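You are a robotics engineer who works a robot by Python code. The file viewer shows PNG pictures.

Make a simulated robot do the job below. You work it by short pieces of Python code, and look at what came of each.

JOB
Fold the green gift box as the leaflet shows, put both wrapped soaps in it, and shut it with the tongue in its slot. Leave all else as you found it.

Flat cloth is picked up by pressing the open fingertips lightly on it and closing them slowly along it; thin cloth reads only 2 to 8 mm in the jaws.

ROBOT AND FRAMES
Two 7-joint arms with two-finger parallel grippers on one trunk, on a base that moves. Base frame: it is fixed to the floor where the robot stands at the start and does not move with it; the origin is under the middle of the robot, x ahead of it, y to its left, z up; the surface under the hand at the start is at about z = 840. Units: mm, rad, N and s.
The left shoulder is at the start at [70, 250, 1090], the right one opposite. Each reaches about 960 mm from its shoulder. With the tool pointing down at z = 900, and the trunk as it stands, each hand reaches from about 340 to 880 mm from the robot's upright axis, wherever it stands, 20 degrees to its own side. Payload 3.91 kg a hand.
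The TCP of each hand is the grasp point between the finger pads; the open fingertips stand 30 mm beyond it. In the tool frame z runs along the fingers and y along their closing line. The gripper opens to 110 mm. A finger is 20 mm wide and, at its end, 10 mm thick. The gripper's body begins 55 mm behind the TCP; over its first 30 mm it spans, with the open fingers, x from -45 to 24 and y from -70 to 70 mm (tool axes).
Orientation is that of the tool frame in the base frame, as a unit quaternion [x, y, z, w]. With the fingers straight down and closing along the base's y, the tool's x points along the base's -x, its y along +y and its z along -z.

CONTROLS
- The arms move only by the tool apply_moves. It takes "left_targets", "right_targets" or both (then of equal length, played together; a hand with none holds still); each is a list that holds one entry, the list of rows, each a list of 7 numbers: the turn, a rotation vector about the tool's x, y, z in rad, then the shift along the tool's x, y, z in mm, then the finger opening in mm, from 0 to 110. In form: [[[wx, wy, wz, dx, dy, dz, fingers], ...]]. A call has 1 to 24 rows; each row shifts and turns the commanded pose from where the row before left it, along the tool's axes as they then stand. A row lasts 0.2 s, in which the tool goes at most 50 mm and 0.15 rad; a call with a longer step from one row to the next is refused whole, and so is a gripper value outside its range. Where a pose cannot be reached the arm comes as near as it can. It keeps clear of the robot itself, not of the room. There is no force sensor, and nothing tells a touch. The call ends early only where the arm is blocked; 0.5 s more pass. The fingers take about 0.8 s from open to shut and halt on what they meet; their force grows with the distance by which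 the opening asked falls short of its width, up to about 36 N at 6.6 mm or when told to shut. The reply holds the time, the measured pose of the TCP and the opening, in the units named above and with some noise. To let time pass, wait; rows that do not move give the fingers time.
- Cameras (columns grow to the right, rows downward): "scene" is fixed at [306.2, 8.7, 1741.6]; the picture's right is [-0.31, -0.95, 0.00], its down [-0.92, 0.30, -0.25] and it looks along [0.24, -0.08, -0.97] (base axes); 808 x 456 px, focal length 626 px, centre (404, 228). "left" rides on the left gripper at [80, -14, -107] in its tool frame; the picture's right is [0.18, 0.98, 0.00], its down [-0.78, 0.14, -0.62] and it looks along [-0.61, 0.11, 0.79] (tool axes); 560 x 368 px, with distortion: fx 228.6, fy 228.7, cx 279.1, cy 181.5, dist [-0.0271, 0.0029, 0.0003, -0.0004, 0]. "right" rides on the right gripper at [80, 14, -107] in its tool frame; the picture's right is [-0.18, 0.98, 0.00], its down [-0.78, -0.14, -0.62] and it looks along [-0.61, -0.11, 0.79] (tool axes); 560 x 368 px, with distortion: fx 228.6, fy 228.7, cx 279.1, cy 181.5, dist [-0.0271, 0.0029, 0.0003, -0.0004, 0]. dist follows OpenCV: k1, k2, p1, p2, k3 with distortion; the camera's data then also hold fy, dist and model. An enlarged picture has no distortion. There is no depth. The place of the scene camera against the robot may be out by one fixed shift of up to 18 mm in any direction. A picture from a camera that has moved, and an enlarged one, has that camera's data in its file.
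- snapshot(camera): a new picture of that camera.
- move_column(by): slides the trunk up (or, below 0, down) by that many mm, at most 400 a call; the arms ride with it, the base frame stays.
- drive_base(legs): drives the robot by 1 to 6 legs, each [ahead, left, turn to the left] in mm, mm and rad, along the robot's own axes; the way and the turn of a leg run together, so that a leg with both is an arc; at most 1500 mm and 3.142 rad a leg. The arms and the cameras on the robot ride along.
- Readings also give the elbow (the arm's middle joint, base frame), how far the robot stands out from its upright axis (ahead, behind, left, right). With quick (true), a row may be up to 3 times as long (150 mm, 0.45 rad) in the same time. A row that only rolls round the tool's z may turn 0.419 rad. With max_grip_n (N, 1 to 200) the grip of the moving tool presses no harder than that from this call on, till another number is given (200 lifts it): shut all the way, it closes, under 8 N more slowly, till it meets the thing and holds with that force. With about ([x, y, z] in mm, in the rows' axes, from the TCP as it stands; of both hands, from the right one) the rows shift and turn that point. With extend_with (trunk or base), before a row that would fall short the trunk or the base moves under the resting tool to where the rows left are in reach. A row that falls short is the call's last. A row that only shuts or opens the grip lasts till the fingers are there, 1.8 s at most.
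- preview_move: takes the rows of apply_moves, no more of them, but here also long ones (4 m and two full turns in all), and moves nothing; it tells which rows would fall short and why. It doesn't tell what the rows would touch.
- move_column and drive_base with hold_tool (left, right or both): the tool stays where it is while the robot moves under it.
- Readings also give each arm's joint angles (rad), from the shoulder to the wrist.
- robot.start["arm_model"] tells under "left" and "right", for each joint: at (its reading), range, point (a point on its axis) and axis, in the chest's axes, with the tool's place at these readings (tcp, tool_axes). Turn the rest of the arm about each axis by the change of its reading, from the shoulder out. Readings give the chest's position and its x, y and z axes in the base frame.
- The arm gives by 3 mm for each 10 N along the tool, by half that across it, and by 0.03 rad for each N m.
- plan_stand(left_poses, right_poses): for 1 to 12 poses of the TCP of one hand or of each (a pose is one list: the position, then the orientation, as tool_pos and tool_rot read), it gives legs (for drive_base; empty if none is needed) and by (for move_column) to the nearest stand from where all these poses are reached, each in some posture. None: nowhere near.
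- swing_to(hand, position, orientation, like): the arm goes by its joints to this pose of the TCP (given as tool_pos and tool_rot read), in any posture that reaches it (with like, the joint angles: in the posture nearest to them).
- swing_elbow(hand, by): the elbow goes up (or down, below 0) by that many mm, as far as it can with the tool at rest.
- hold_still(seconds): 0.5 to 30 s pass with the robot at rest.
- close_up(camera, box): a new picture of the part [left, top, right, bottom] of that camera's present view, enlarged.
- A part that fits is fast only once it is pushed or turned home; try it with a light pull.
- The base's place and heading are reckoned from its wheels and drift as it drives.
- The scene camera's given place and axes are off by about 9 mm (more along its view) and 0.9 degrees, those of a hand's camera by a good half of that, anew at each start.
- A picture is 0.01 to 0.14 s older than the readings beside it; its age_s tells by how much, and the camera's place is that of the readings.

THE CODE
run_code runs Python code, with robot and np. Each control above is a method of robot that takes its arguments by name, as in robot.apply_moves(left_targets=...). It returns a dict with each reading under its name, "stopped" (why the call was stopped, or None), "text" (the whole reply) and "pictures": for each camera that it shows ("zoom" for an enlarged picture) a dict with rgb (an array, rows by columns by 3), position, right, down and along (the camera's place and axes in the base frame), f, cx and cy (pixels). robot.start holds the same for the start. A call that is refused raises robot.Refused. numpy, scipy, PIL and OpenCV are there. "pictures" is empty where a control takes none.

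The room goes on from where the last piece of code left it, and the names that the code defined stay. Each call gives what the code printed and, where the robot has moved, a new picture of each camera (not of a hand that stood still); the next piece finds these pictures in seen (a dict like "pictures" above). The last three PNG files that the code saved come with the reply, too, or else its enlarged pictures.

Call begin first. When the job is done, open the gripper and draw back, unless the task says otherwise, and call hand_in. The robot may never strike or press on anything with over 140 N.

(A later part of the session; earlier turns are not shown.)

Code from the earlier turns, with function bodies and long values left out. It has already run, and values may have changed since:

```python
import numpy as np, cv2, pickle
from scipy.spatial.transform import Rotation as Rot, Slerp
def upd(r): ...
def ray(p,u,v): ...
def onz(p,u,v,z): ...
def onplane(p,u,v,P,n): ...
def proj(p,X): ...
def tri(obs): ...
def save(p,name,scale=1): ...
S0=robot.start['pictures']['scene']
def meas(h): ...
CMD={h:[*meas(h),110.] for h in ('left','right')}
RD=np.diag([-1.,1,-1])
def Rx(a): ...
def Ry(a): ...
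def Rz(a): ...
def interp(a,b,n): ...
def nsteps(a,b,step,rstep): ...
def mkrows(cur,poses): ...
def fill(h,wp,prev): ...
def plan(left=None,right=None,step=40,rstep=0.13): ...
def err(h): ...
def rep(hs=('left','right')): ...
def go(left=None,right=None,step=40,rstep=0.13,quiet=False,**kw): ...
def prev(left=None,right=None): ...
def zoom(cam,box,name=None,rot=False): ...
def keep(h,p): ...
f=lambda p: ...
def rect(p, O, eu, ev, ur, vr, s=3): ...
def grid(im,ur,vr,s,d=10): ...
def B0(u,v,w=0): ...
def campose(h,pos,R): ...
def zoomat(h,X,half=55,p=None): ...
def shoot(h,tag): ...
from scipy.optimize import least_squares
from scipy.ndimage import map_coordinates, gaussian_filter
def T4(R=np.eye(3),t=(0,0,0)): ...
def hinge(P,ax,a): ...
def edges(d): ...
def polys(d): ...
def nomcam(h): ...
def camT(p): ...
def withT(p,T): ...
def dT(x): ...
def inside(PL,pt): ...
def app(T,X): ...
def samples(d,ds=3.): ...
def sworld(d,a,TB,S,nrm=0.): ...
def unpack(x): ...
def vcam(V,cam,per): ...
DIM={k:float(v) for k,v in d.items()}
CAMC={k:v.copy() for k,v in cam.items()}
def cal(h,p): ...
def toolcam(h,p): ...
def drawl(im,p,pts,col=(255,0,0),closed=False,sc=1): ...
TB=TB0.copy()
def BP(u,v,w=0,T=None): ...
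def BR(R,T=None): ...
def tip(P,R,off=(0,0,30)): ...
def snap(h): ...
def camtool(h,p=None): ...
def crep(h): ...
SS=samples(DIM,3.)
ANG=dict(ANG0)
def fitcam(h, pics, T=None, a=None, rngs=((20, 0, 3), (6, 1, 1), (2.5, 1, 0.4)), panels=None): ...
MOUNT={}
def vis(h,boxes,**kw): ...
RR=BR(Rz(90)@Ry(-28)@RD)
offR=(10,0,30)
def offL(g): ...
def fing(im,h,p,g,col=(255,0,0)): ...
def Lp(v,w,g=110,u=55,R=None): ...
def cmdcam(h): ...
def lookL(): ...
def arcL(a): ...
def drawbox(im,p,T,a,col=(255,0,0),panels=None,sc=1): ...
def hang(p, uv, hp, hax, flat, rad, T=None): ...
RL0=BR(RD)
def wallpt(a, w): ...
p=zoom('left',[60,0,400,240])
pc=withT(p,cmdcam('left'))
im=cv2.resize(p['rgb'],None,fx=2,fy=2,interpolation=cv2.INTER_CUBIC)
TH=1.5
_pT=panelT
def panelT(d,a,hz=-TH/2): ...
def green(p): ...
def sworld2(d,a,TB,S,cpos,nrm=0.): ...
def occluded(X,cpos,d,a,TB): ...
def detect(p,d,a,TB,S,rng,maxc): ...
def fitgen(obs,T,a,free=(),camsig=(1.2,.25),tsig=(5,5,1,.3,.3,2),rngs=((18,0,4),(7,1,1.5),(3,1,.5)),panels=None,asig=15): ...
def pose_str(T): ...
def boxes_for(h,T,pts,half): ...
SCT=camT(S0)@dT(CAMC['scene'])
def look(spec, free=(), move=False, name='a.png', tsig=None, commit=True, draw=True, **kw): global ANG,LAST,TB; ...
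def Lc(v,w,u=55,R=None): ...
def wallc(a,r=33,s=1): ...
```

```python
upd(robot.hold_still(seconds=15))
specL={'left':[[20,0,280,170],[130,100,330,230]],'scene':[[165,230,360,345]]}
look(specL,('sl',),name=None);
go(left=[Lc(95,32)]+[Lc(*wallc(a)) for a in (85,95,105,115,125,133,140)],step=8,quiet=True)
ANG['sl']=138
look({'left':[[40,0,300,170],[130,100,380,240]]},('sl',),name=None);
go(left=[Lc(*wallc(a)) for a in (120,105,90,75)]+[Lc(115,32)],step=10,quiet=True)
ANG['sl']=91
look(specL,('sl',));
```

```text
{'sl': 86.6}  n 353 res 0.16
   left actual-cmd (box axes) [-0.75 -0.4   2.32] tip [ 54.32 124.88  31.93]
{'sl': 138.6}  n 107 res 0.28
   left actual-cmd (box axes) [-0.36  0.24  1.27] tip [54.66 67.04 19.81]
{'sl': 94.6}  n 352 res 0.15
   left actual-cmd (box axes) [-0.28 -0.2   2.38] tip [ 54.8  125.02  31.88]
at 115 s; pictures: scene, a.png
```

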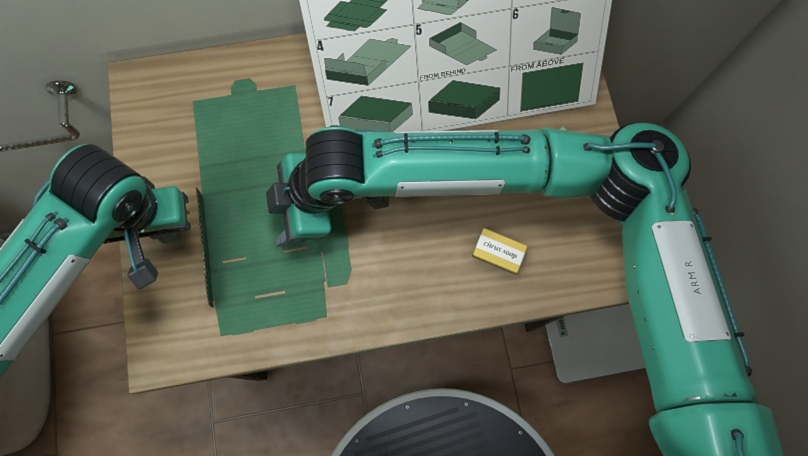

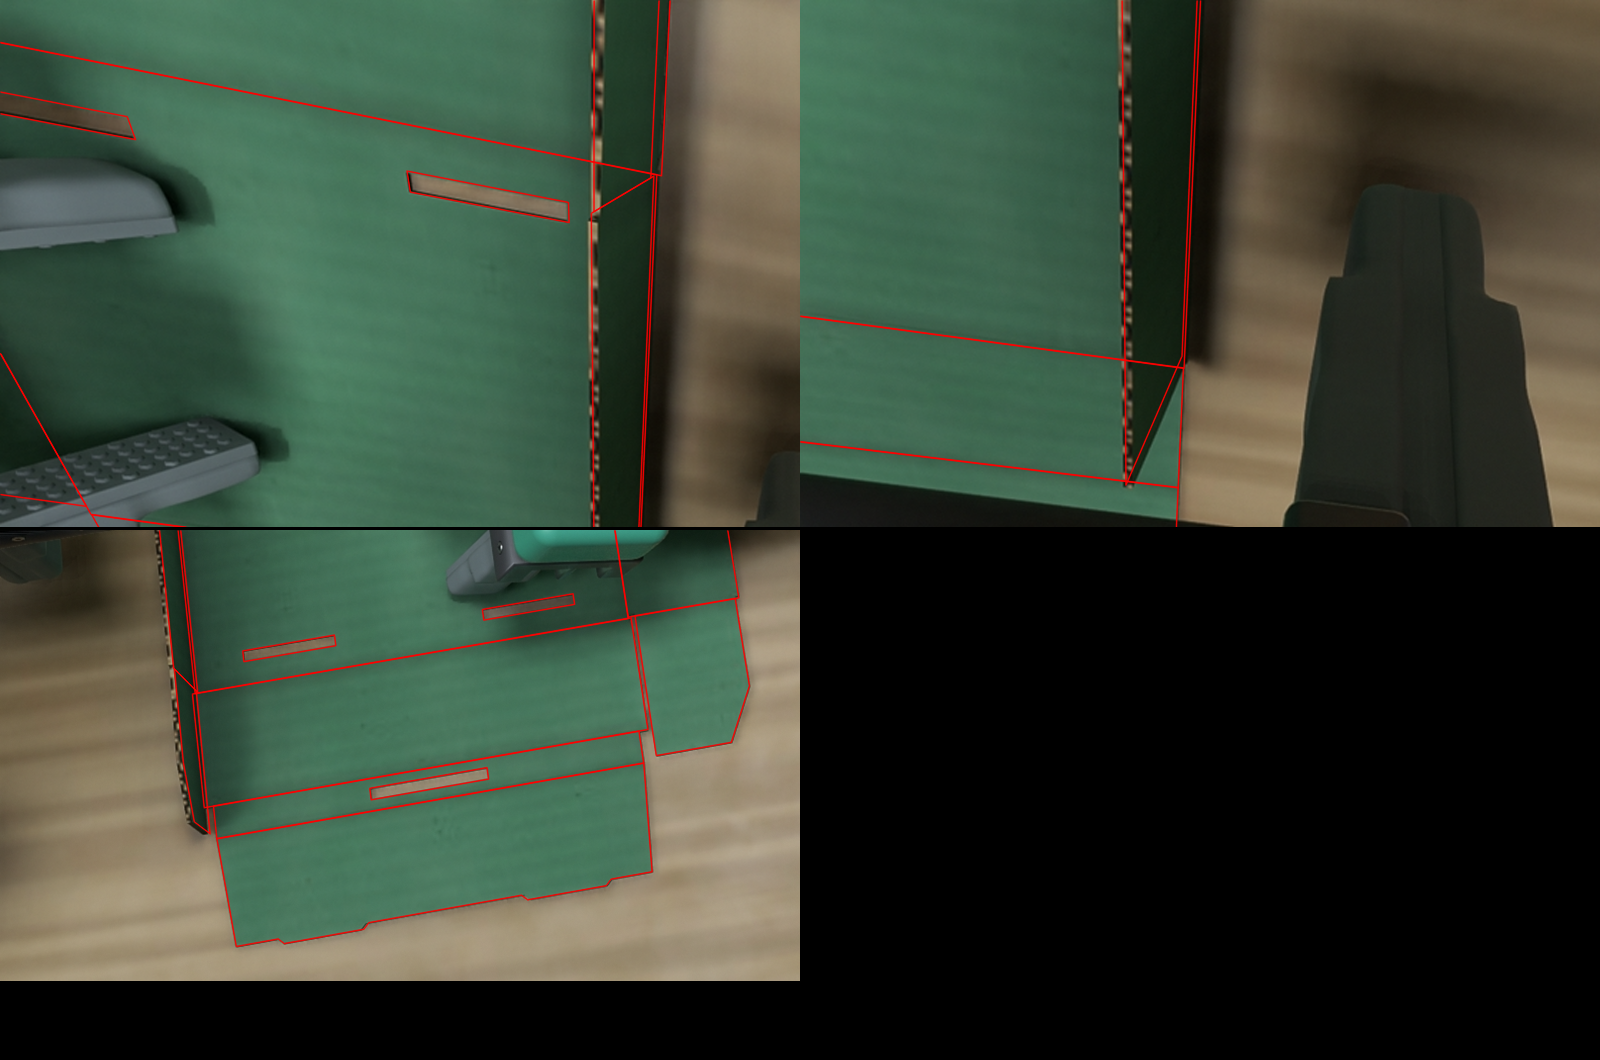

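```python
go(left=[Lc(115,110)],quiet=True)
RRp=BR(Rx(1.0)@RD)
def Rp(v,w,g=110,u=55,R=None):
    R=RRp if R is None else R
    return (tip(BP(u,v,w),R,(0,-g/2,30)),R,g)
go(right=[(tip(BP(55,-35,15),RR,offR),RR,50)],step=10,quiet=True)
go(right=[(tip(BP(50,-50,80),RR,offR),RR,50),Rp(-140,70,u=50)])
RLh=BR(Rz(-90)@Ry(-28)@RD)
go(left=[(tip(BP(55,45,100),RLh,offR),RLh,50),(tip(BP(55,35,6),RLh,offR),RLh,50)])
look({'left':[[60,0,300,160],[280,0,520,160],[170,90,400,240]],'right':[[100,0,340,160],[300,0,540,160]],'scene':[[165,230,360,345]]},('sl',),move=True);
```

```text
right pos [564.1  50.6 944.6] err [-1.41 -2.16  1.76] rot err [-0.28  0.26  0.16] open 110.2 q [1.569, 0.197, -1.456, 1.564, 1.569, -1.67, 1.492]
left pos [588.  177.1 882.7] err [1.3  0.26 3.65] rot err [-0.03  0.2  -0.09] open 49.5 q [1.215, 0.82, -1.185, 1.747, 1.712, -1.395, -0.841]
{'sl': 94.8} pos [527.04 144.32 841.79] yaw -7.40 pitch -0.14 roll 0.04 n 524 res 0.12
   left actual-cmd (box axes) [-0.15 -0.73  2.93] tip [54.9  25.06 13.59]
   right actual-cmd (box axes) [-0.58 -1.92 -0.26] tip [ 49.38 -87.4   70.74]
at 125 s; pictures: scene, right, left, a.png
```

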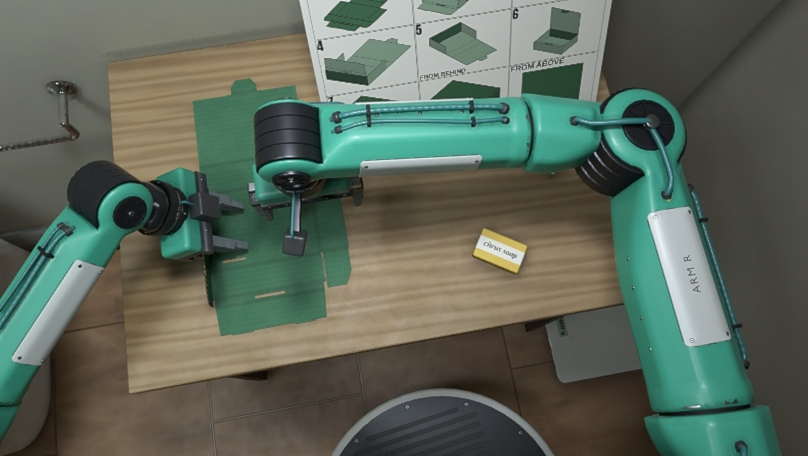

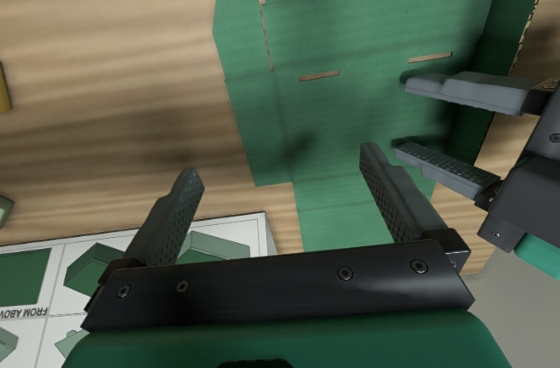

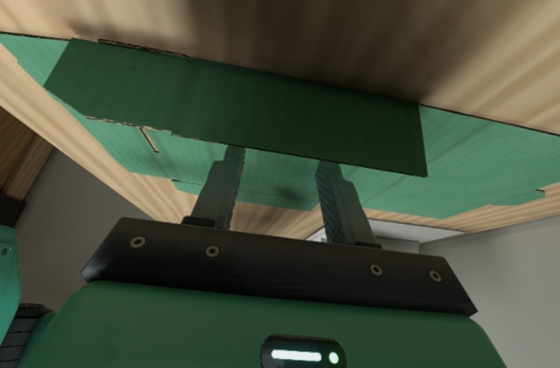

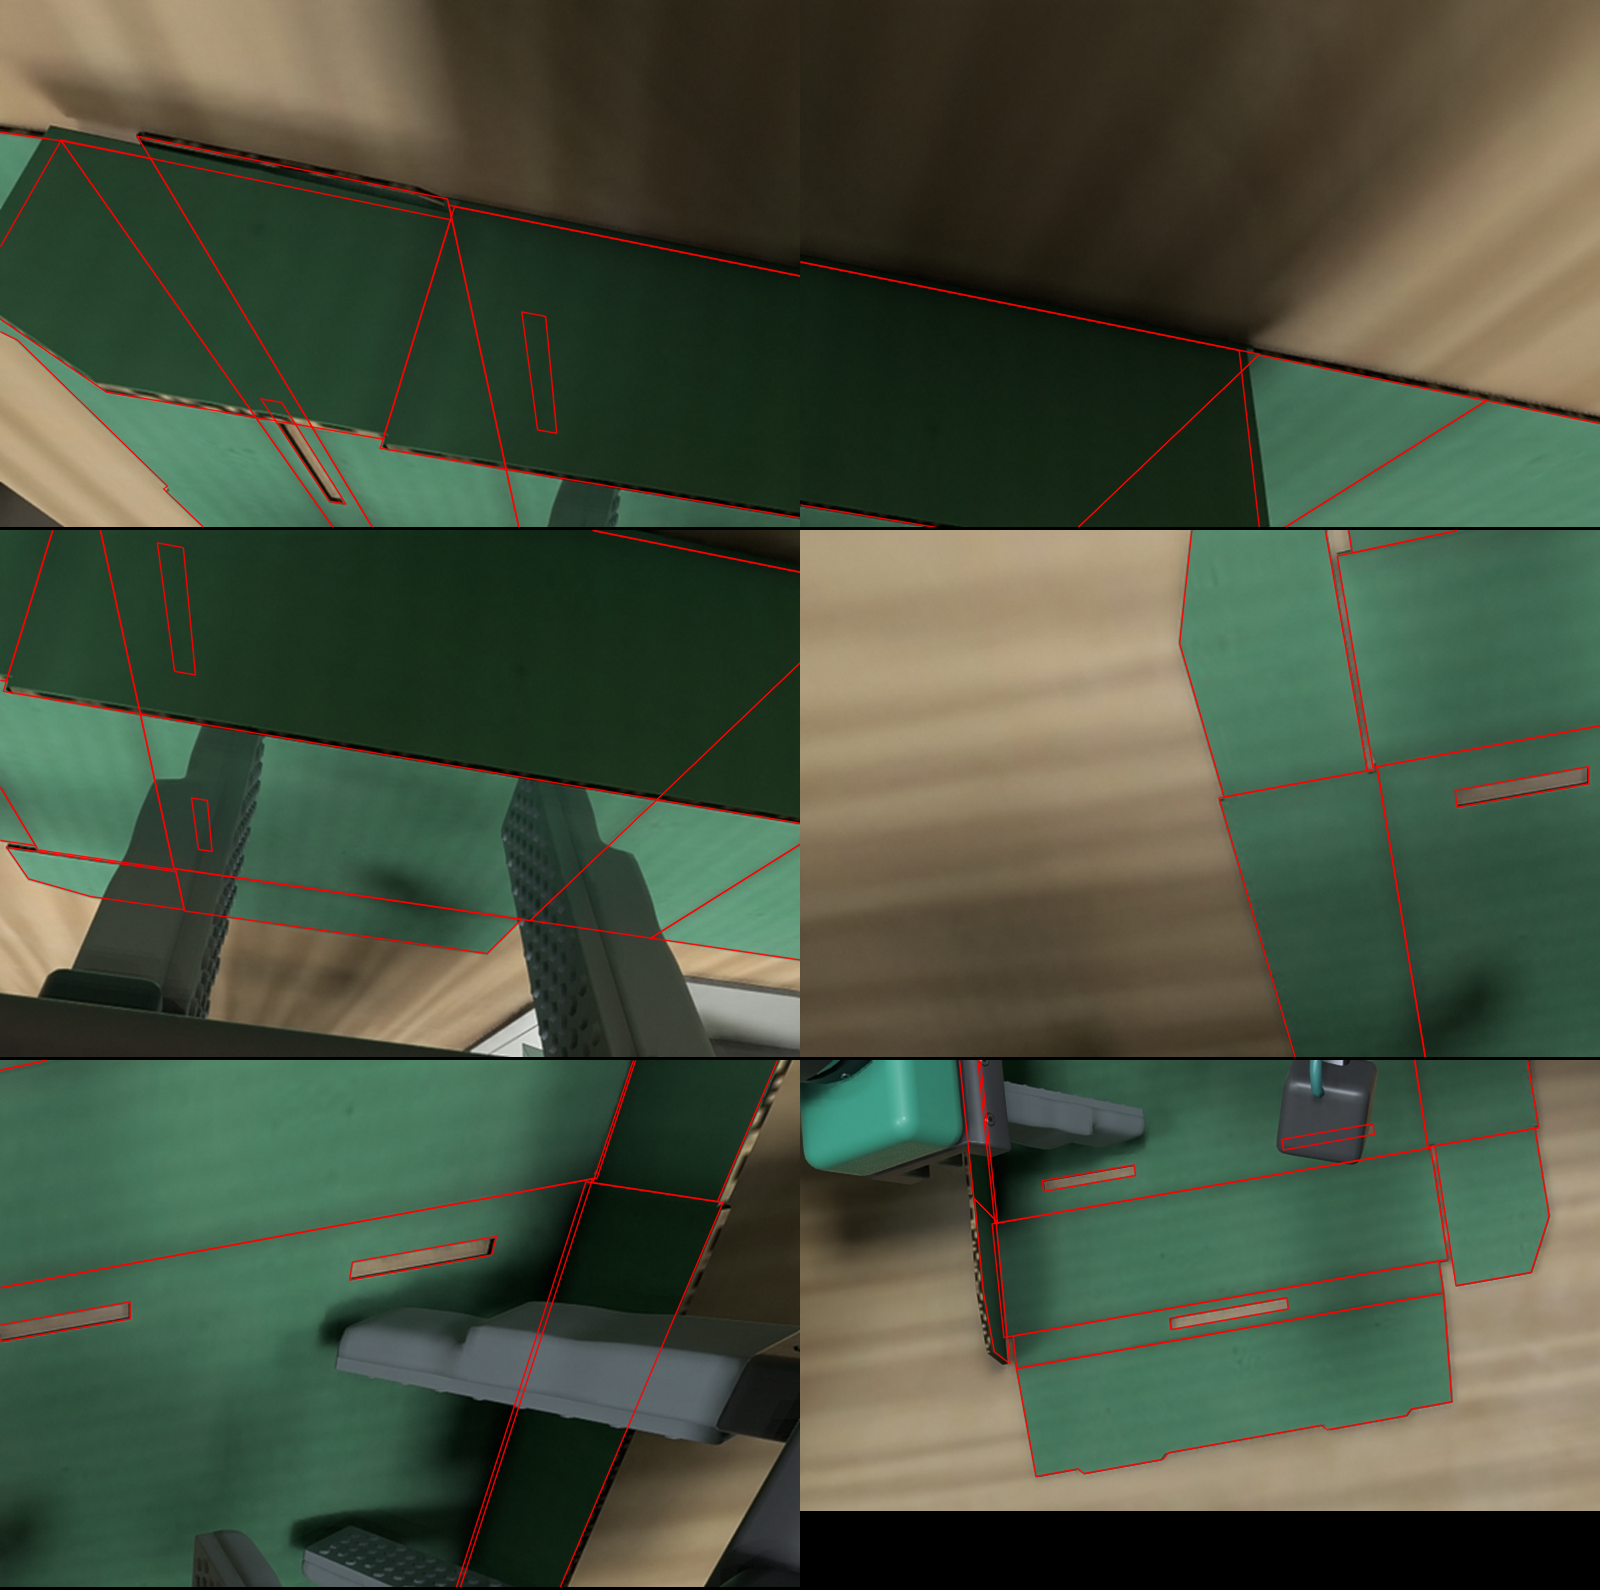

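```python
def flatT(T):
    y=np.degrees(np.arctan2(T[1,0],T[0,0])); return T4(Rz(y),(T[0,3],T[1,3],842.28))
TB=flatT(TB)
FL=(5,5,.01,.001,.001,2)
go(left=[(tip(BP(55,35,-8.5),RLh,offR),RLh,50)],step=3)
go(right=[Rp(-129,20,u=55),Rp(-129,3),Rp(-128,-3)],step=15,quiet=True)
specR={'right':[[100,0,340,160],[260,0,500,160],[130,100,350,240]],'scene':[[165,230,360,345]]}
def tipR():
    T=np.linalg.inv(TB)@LAST['rightT']; g=CMD['right'][2]/2; print('   pad',app(T,np.array([0,-g,30.])),'other',app(T,np.array([0,g,30.])))
look(specR,('sr',),move=True,tsig=FL,name=None);tipR()
go(right=[Rp(-127,-4)],quiet=True)
look(specR,('sr',),move=True,tsig=FL,name=None);tipR()
go(right=[Rp(-126,-4.5)],quiet=True)
look(specR,('sr',),move=True,tsig=FL);tipR()
```

```text
left pos [586.8 178.3 872.5] err [0.06 1.13 7.54] rot err [-0.3  -0.03 -0.11] open 49.5 q [1.197, 0.82, -1.187, 1.742, 1.702, -1.381, -0.853]
{'sr': 0.7} pos [527.07 144.09 842.28] yaw -7.42 pitch -0.00 roll -0.00 n 356 res 0.14
   right actual-cmd (box axes) [-0.07 -2.73  0.47] tip [ 54.68 -75.64  -1.58]
   pad [  54.88 -130.63   -2.27] other [ 54.48 -20.64  -0.88]
{'sr': 0.6} pos [527.11 144.11 842.28] yaw -7.42 pitch -0.00 roll 0.00 n 357 res 0.13
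   right actual-cmd (box axes) [-0.34 -2.92  1.37] tip [ 54.4  -75.05  -1.68]
   pad [  54.52 -130.04   -2.45] other [ 54.28 -20.05  -0.92]
{'sr': 0.6} pos [527.11 144.21 842.28] yaw -7.41 pitch -0.00 roll 0.00 n 360 res 0.14
   right actual-cmd (box axes) [-0.37 -3.7   1.8 ] tip [ 54.43 -74.93  -1.75]
   pad [  54.57 -129.92   -2.49] other [ 54.28 -19.93  -1.01]
at 128 s; pictures: scene, right, left, a.png
```

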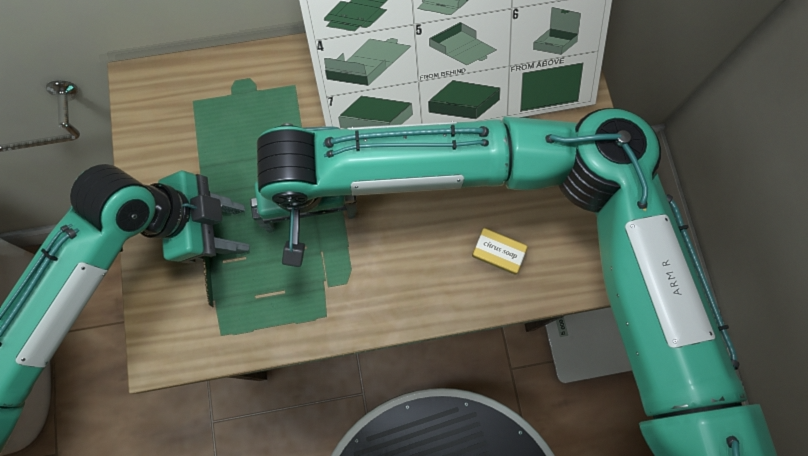

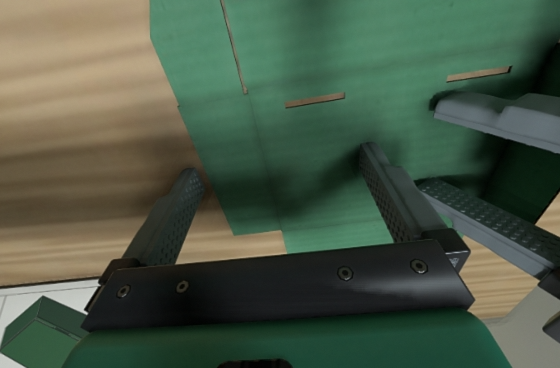

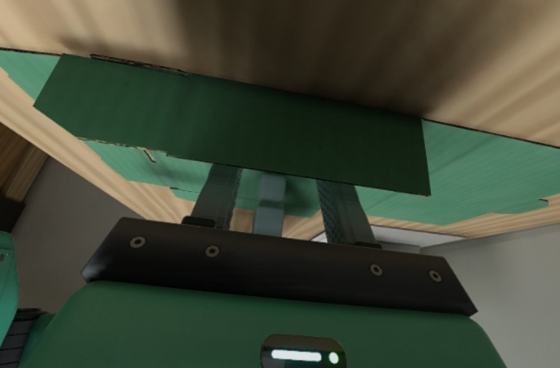

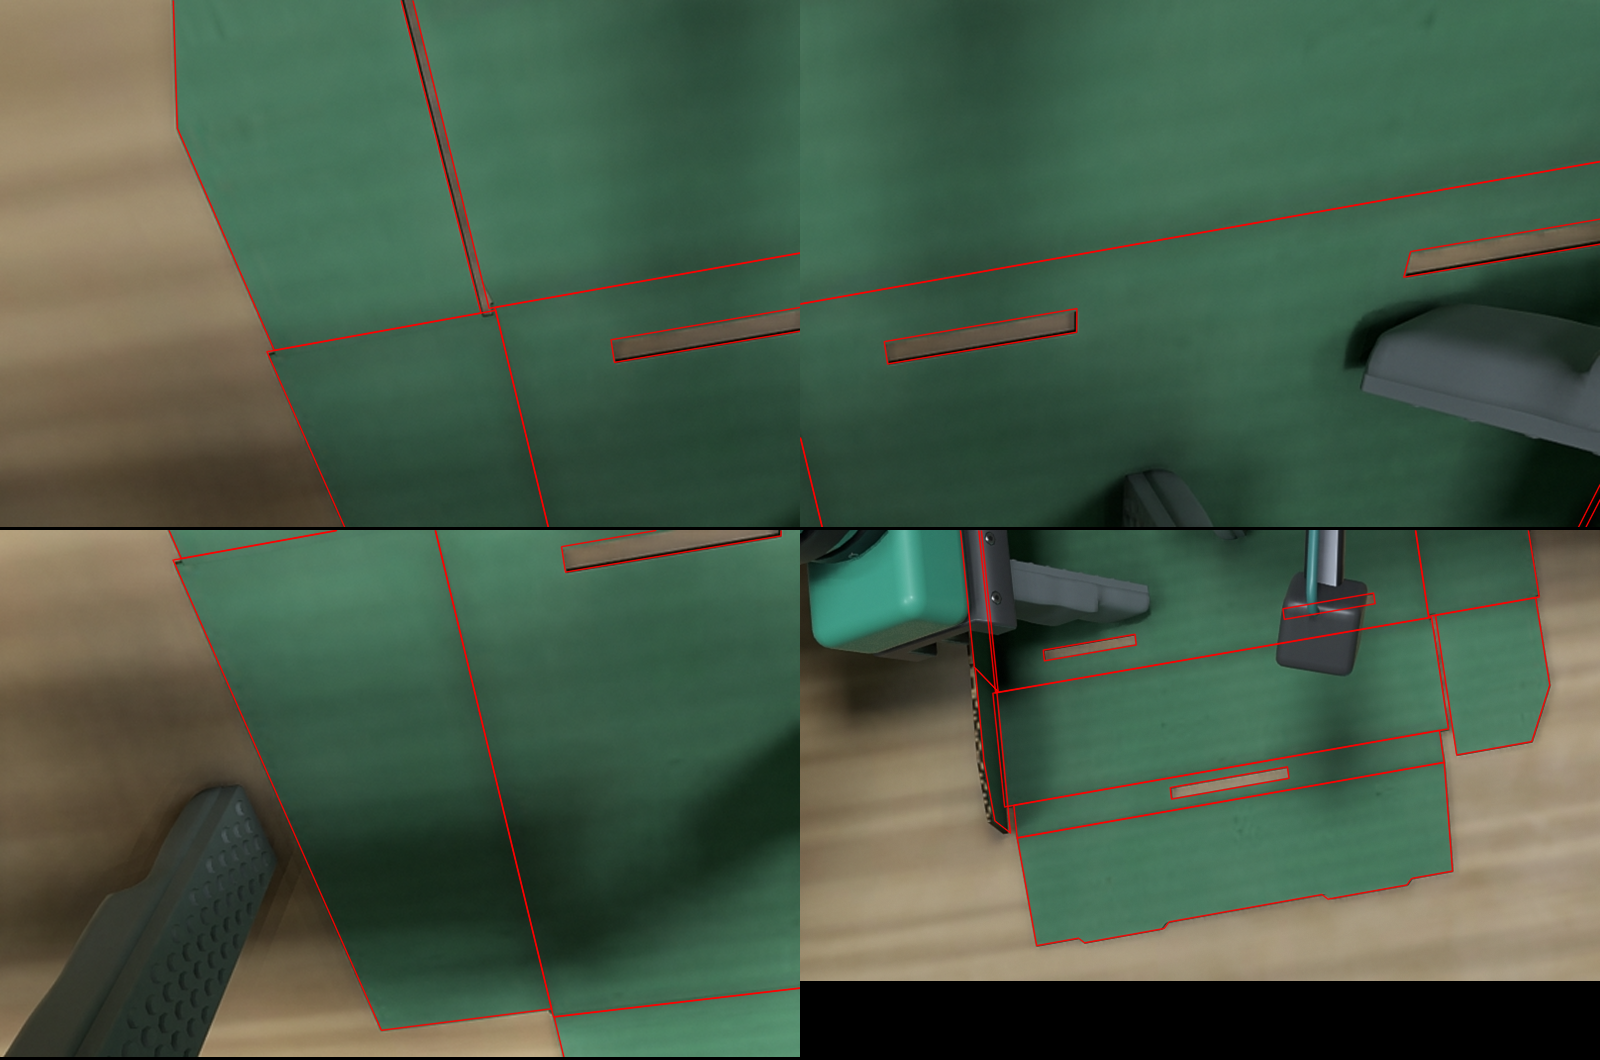

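```python
RRp=BR(Rx(1.5)@RD)
go(right=[Rp(-125,-3.3),Rp(-121.5,-3.5)],step=1.5,quiet=True)
look(specR,('sr',),move=True,tsig=FL,name=None);tipR()
go(right=[Rp(-118.5,-3.5)],step=1,quiet=True)
look(specR,('sr',),move=True,tsig=FL,name=None);tipR()
go(right=[Rp(-118.5,1)],step=1,quiet=True); ANG['sr']=4
look(specR,('sr',),move=True,tsig=FL,name=None);tipR()
go(right=[Rp(-118.0,6)],step=1,quiet=True); ANG['sr']+=6
look(specR,('sr',),move=True,tsig=FL);tipR()
```

```text
{'sr': 0.5} pos [527.13 143.91 842.28] yaw -7.40 pitch -0.00 roll 0.00 n 366 res 0.15
   right actual-cmd (box axes) [-0.6  -2.67  0.3 ] tip [ 54.25 -69.21  -1.77]
   pad [  53.93 -124.2    -2.67] other [ 54.57 -14.21  -0.87]
{'sr': 0.5} pos [527.18 144.19 842.28] yaw -7.41 pitch -0.00 roll 0.00 n 366 res 0.14
   right actual-cmd (box axes) [-0.71 -4.87  0.28] tip [ 54.2  -69.01  -1.79]
   pad [  53.89 -124.     -2.6 ] other [ 54.51 -14.02  -0.98]
{'sr': 4.9} pos [527.25 144.88 842.28] yaw -7.46 pitch -0.00 roll 0.00 n 366 res 0.17
   right actual-cmd (box axes) [-0.82 -4.23 -0.87] tip [ 54.17 -68.65   1.57]
   pad [  53.91 -123.64    0.6 ] other [ 54.43 -13.66   2.54]
{'sr': 1.2} pos [527.42 144.71 842.28] yaw -7.41 pitch -0.00 roll 0.00 n 374 res 0.14
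   right actual-cmd (box axes) [-1.88 -1.21 -0.9 ] tip [ 52.72 -64.26   6.53]
   pad [  52.45 -119.25    5.34] other [52.99 -9.28  7.72]
at 133 s; pictures: scene, right, a.png
```

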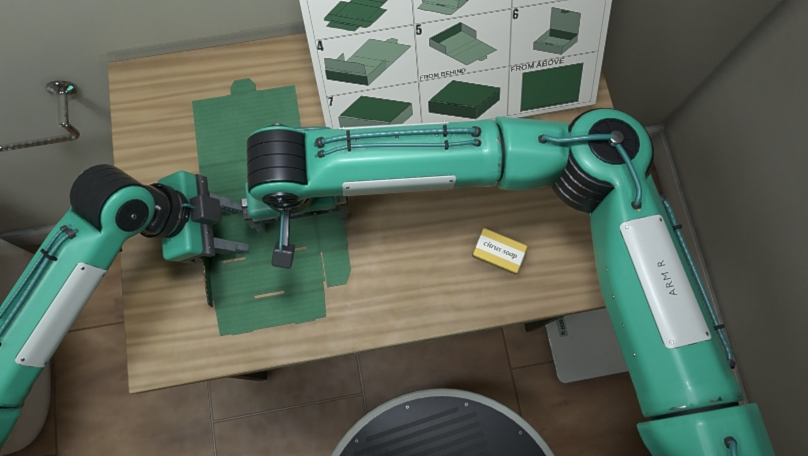

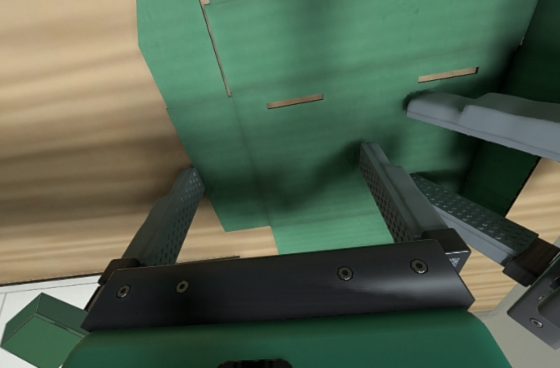

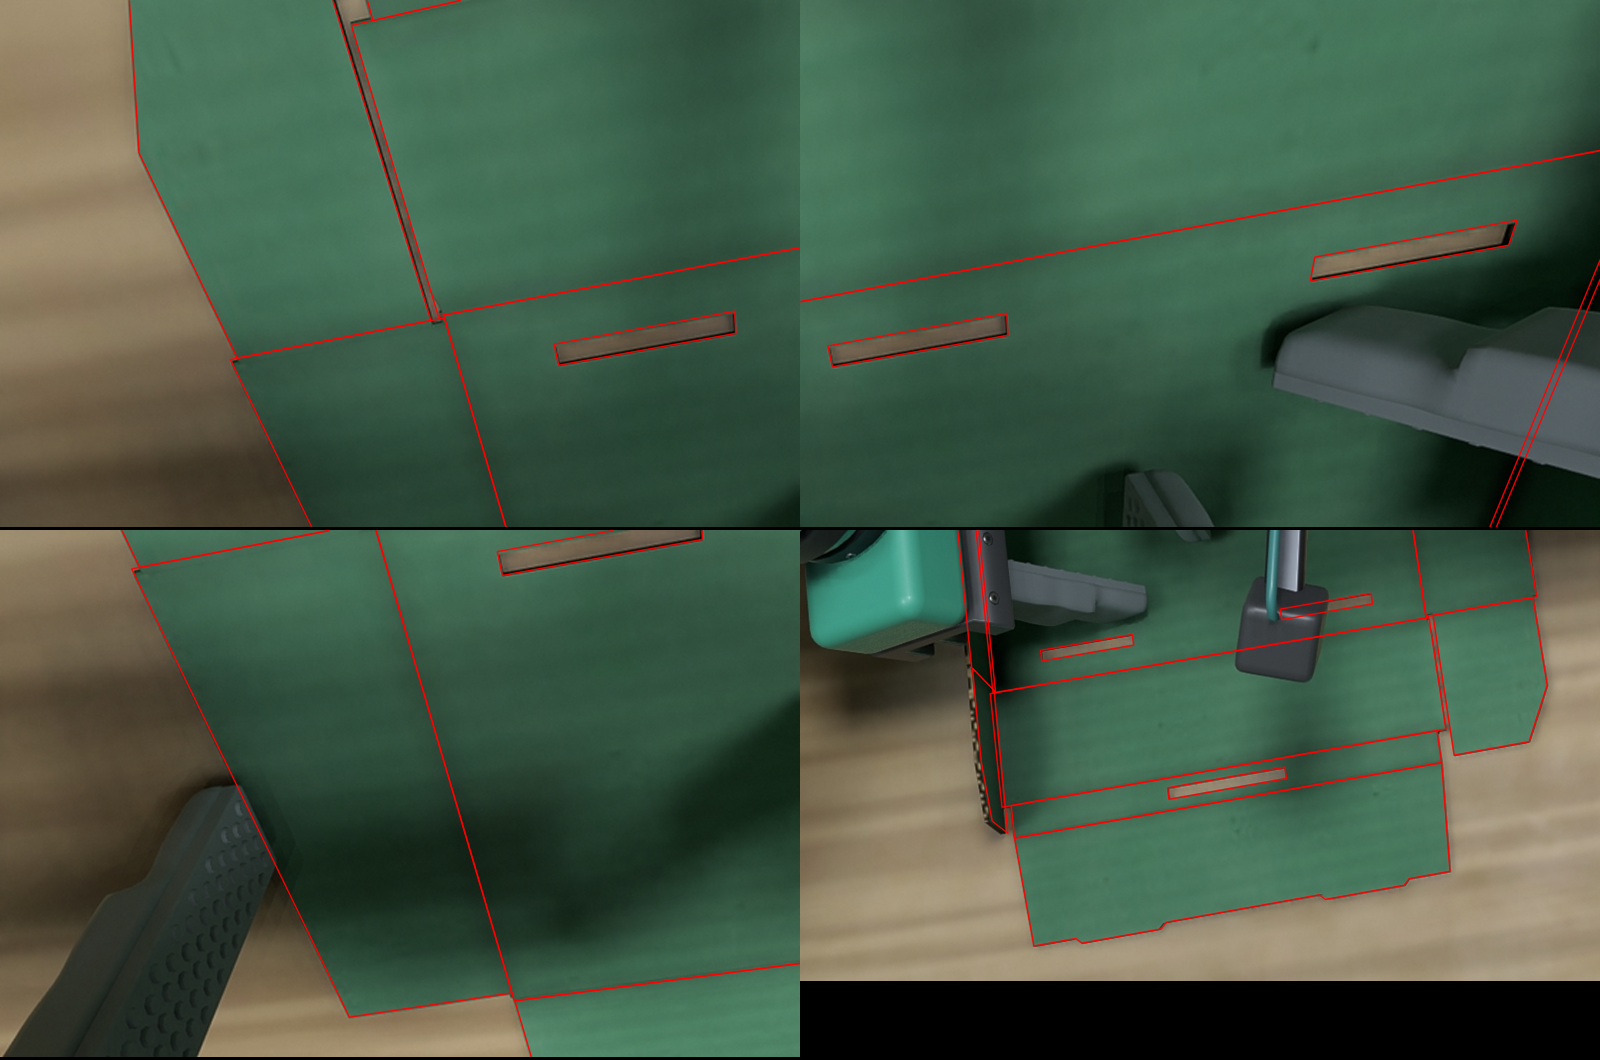

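```python
RRp=BR(Rx(1.3)@RD)
go(right=[Rp(-127,6),Rp(-127,-2),Rp(-125,-3.3),Rp(-121.5,-3.5)],step=3,quiet=True)
go(right=[Rp(-118.5,-3.5)],step=1,quiet=True)
look(specR,('sr',),move=True,tsig=FL,name=None);tipR()
def arcR(a): a=np.radians(a); return Rp(-(81.5+42.2*np.cos(a)-2-3.2*np.cos(a)),-3.0+42.2*np.sin(a))
go(right=[arcR(a) for a in (3,6,10,14,18,22)],step=5,quiet=True); ANG['sr']=23
look(specR,('sr',),move=True,tsig=FL);tipR()
```

```text
{'sr': 1.2} pos [527.34 145.07 842.28] yaw -7.41 pitch -0.00 roll 0.00 n 365 res 0.16
   right actual-cmd (box axes) [-0.65 -4.91  0.48] tip [ 54.38 -69.01  -1.77]
   pad [  54.04 -124.     -2.57] other [ 54.73 -14.02  -0.98]
{'sr': 23.6} pos [527.38 145.19 842.28] yaw -7.37 pitch -0.00 roll 0.00 n 365 res 0.19
   right actual-cmd (box axes) [-0.58 -4.53  0.32] tip [ 54.32 -65.59  14.37]
   pad [  53.92 -120.58   13.51] other [ 54.72 -10.59  15.22]
at 137 s; pictures: scene, right, a.png
```

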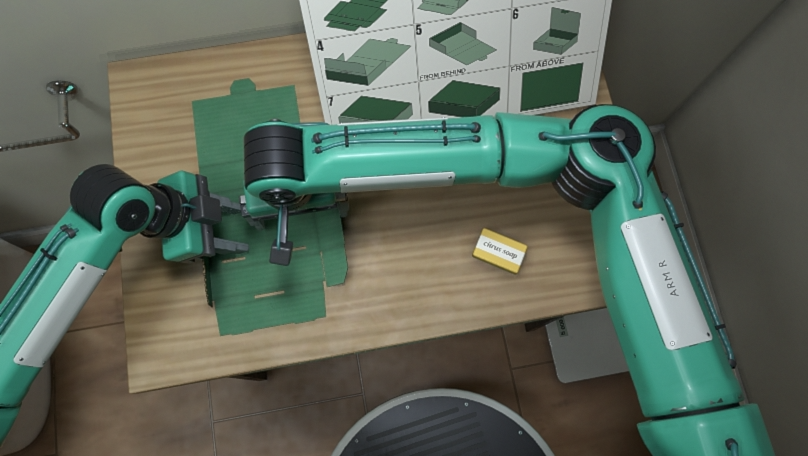

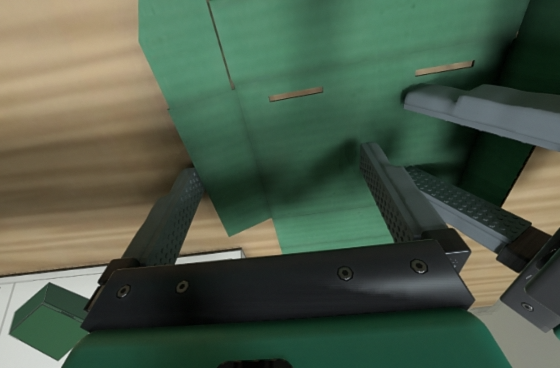

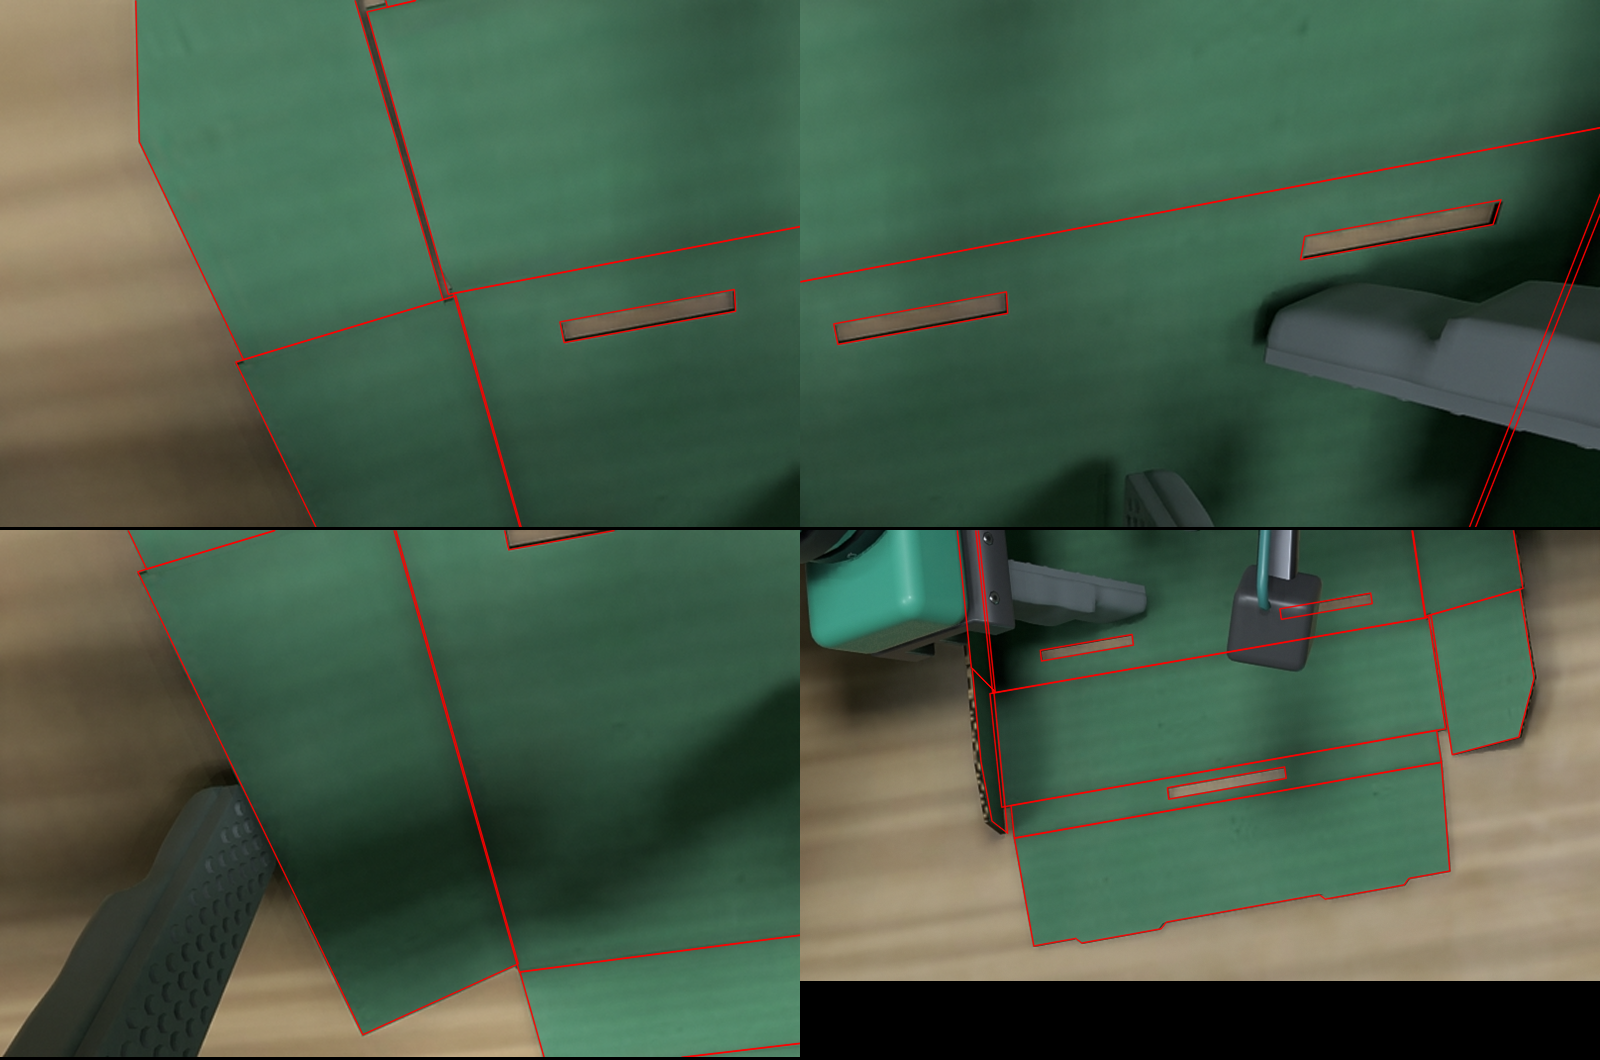

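```python
go(right=[arcR(a) for a in (26,30,34,38,42,46,50,55,60)],step=5,quiet=True); ANG['sr']=63
look(specR,('sr',),move=True,tsig=FL,name=None);tipR()
go(right=[Rp(-106,28),Rp(-114,22),Rp(-126,18),Rp(-133,55)],step=8,quiet=True)
def Rc(v,w,u=55,R=None):
    R=RL0 if R is None else R
    return (tip(BP(u,v+1.5,w),R,(0,10,30)),R,0)
go(right=[Rc(-128,55)]*4+[Rc(-128,15)],step=25,quiet=True); ANG['sr']=35
look(specR,('sr',),move=True,tsig=FL,name=None)
assert ANG['sr']>30
go(right=[Rc(-116,17),Rc(-110,22),Rc(-103,27),Rc(-95,30)]+[Rc(*wallc(a,s=-1)) for a in (75,85,95,105,115,122,128,134)],step=6,quiet=True)
ANG['sr']=133
look({'right':[[260,0,520,170],[180,100,430,240]]},('sr',),name='b.png');
go(right=[Rc(*wallc(a,s=-1)) for a in (120,105,90,75)]+[Rc(-115,32)],step=10,quiet=True)
ANG['sr']=88
specR={'right':[[280,0,540,170],[230,100,430,230]],'scene':[[165,230,360,345]]}
look(specR,('sr',),move=True,tsig=FL);
```

```text
{'sr': 63.4} pos [527.37 145.05 842.28] yaw -7.35 pitch -0.00 roll 0.00 n 389 res 0.20
   right actual-cmd (box axes) [-0.9  -2.33 -0.24] tip [ 54.   -46.49  34.55]
   pad [  53.69 -101.49   33.79] other [54.31  8.5  35.31]
{'sr': 34.1} pos [527.43 144.98 842.28] yaw -7.40 pitch -0.00 roll 0.00 n 336 res 0.19
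   right actual-cmd (box axes) [-1.83 -2.52 -1.21] tip [  52.98 -138.8    13.8 ]
{'sr': 130.1}  n 114 res 0.30
   right actual-cmd (box axes) [-0.5  -2.75  0.3 ] tip [ 54.44 -70.45  23.81]
{'sr': 85.2} pos [527.58 144.71 842.28] yaw -7.38 pitch -0.00 roll 0.00 n 286 res 0.19
   right actual-cmd (box axes) [-1.64 -2.51 -0.2 ] tip [  53.08 -125.89   31.8 ]
at 150 s; pictures: scene, right, b.png, a.png
```

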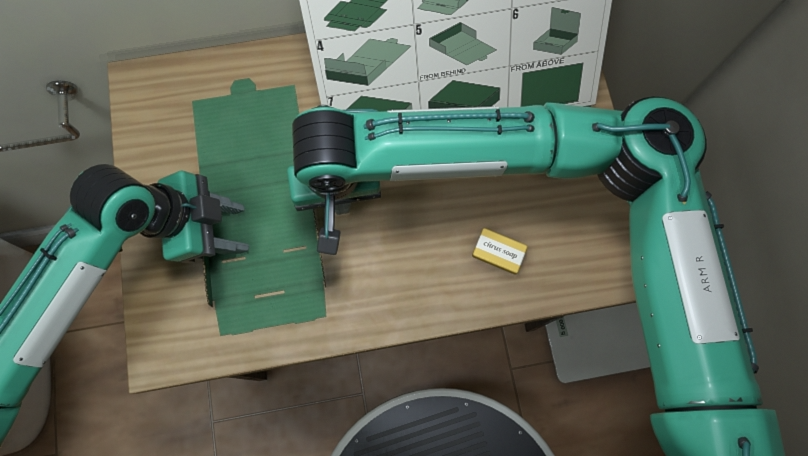

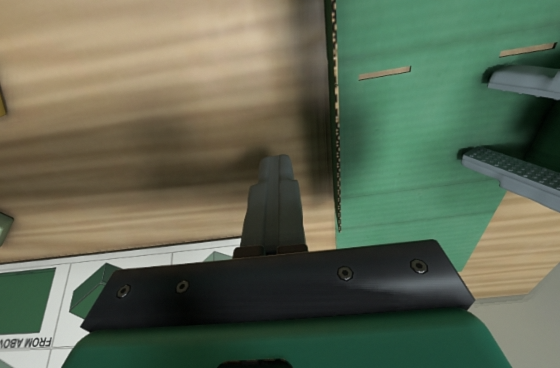

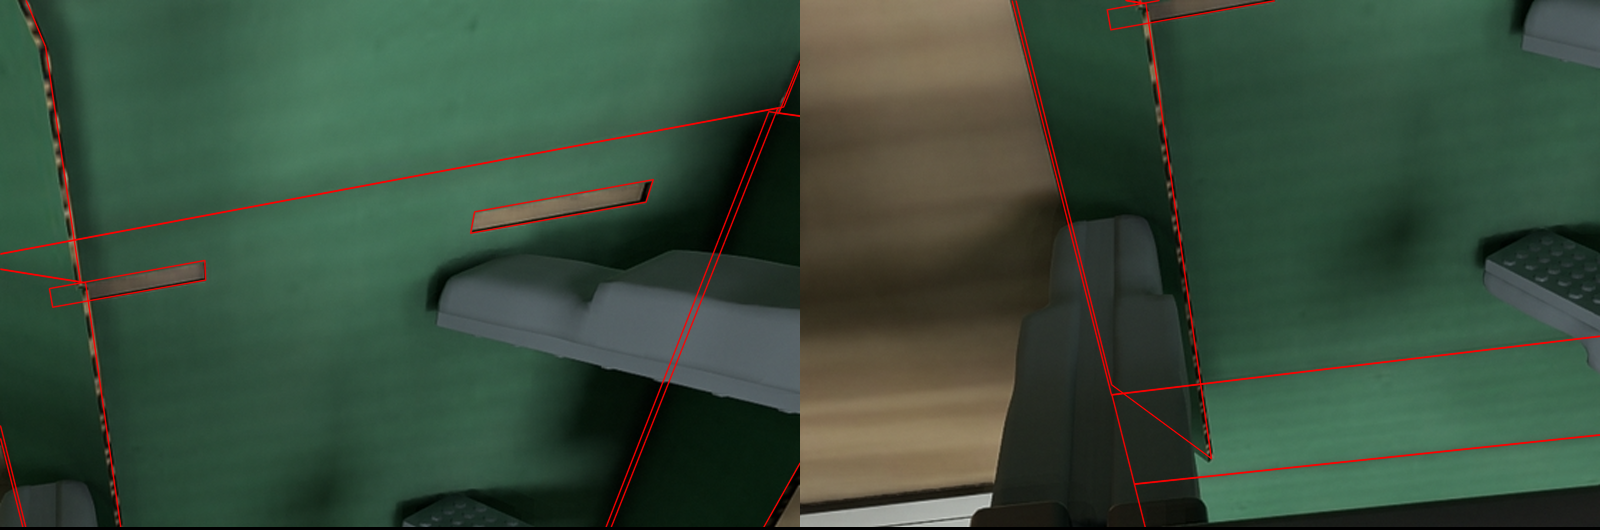

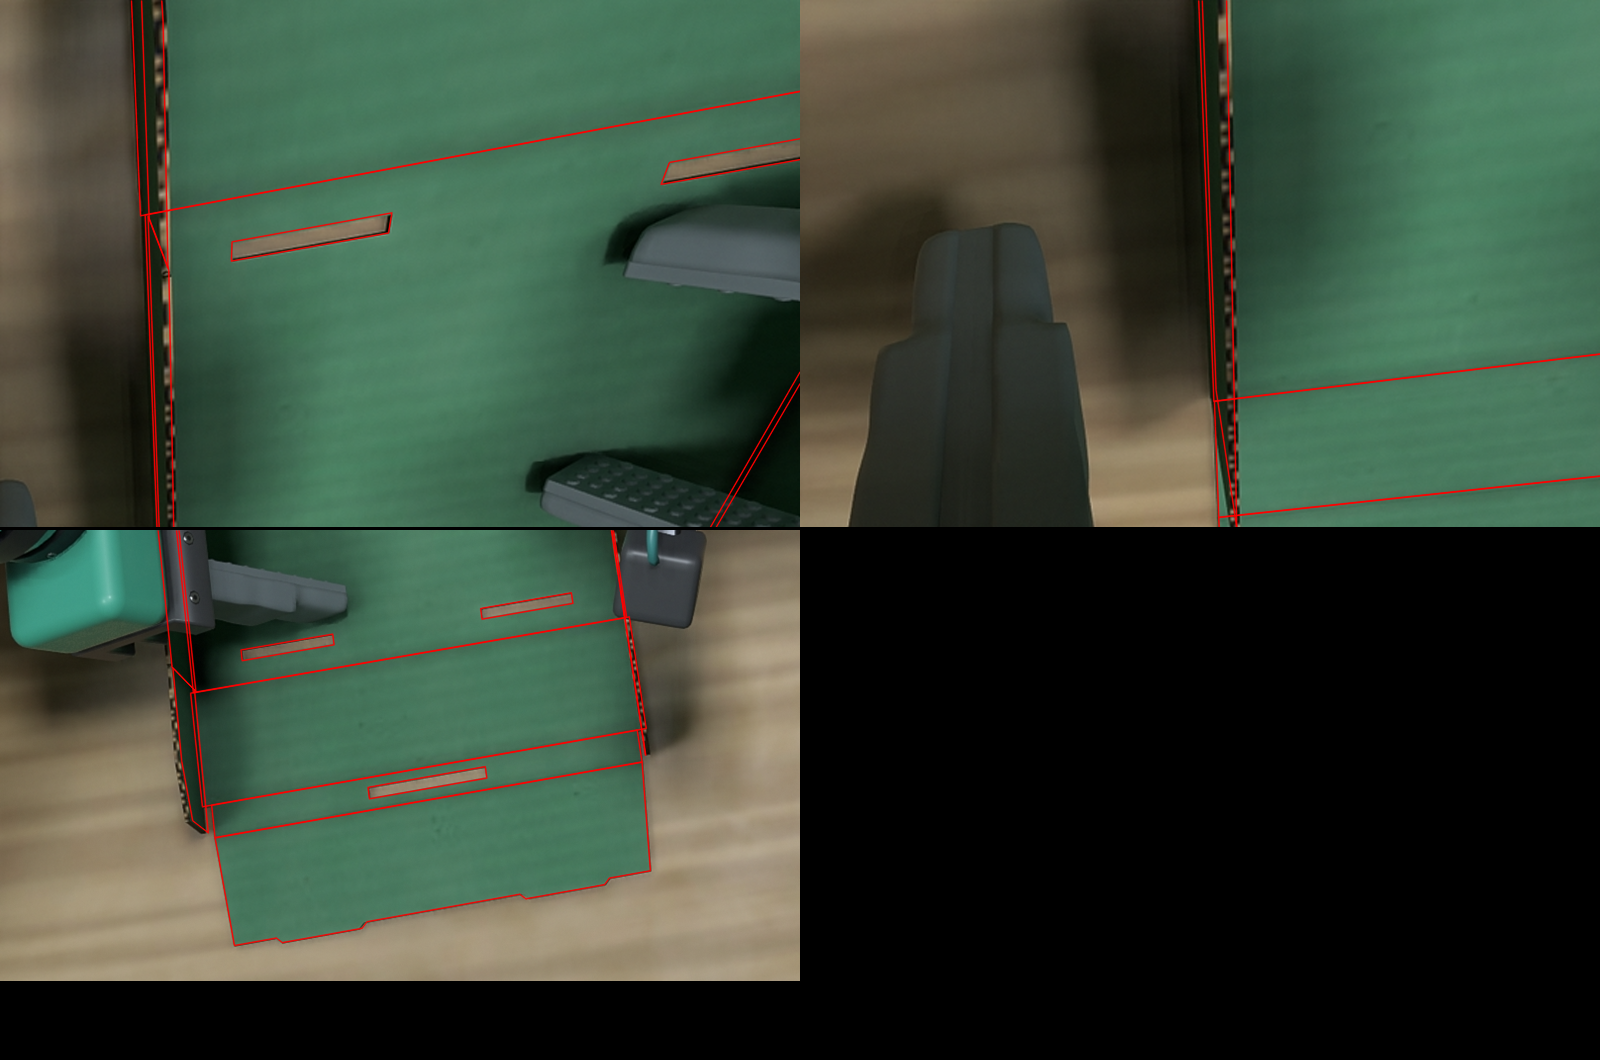

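```python
go(right=[Rc(-95,32)]+[Rc(*wallc(a,s=-1)) for a in (85,95,105,115,125,132,138)],step=8,quiet=True)
ANG['sr']=134
look({'right':[[260,0,520,170],[180,100,430,240]]},('sr',),name=None);
go(right=[Rc(*wallc(a,s=-1)) for a in (120,105,90,75)]+[Rc(-115,32)],step=10,quiet=True)
ANG['sr']=90
look(specR,('sr',),move=True,tsig=FL,name=None);
```

```text
{'sr': 135.1}  n 113 res 0.33
   right actual-cmd (box axes) [-0.65 -2.08  0.02] tip [ 54.27 -68.12  21.91]
{'sr': 90.6} pos [527.63 144.51 842.28] yaw -7.38 pitch -0.00 roll 0.00 n 319 res 0.18
   right actual-cmd (box axes) [-1.74 -2.16  0.31] tip [  53.07 -125.43   32.31]
at 154 s; pictures: scene, 429_zoom.png, 430_zoom.png, 431_zoom.png
```

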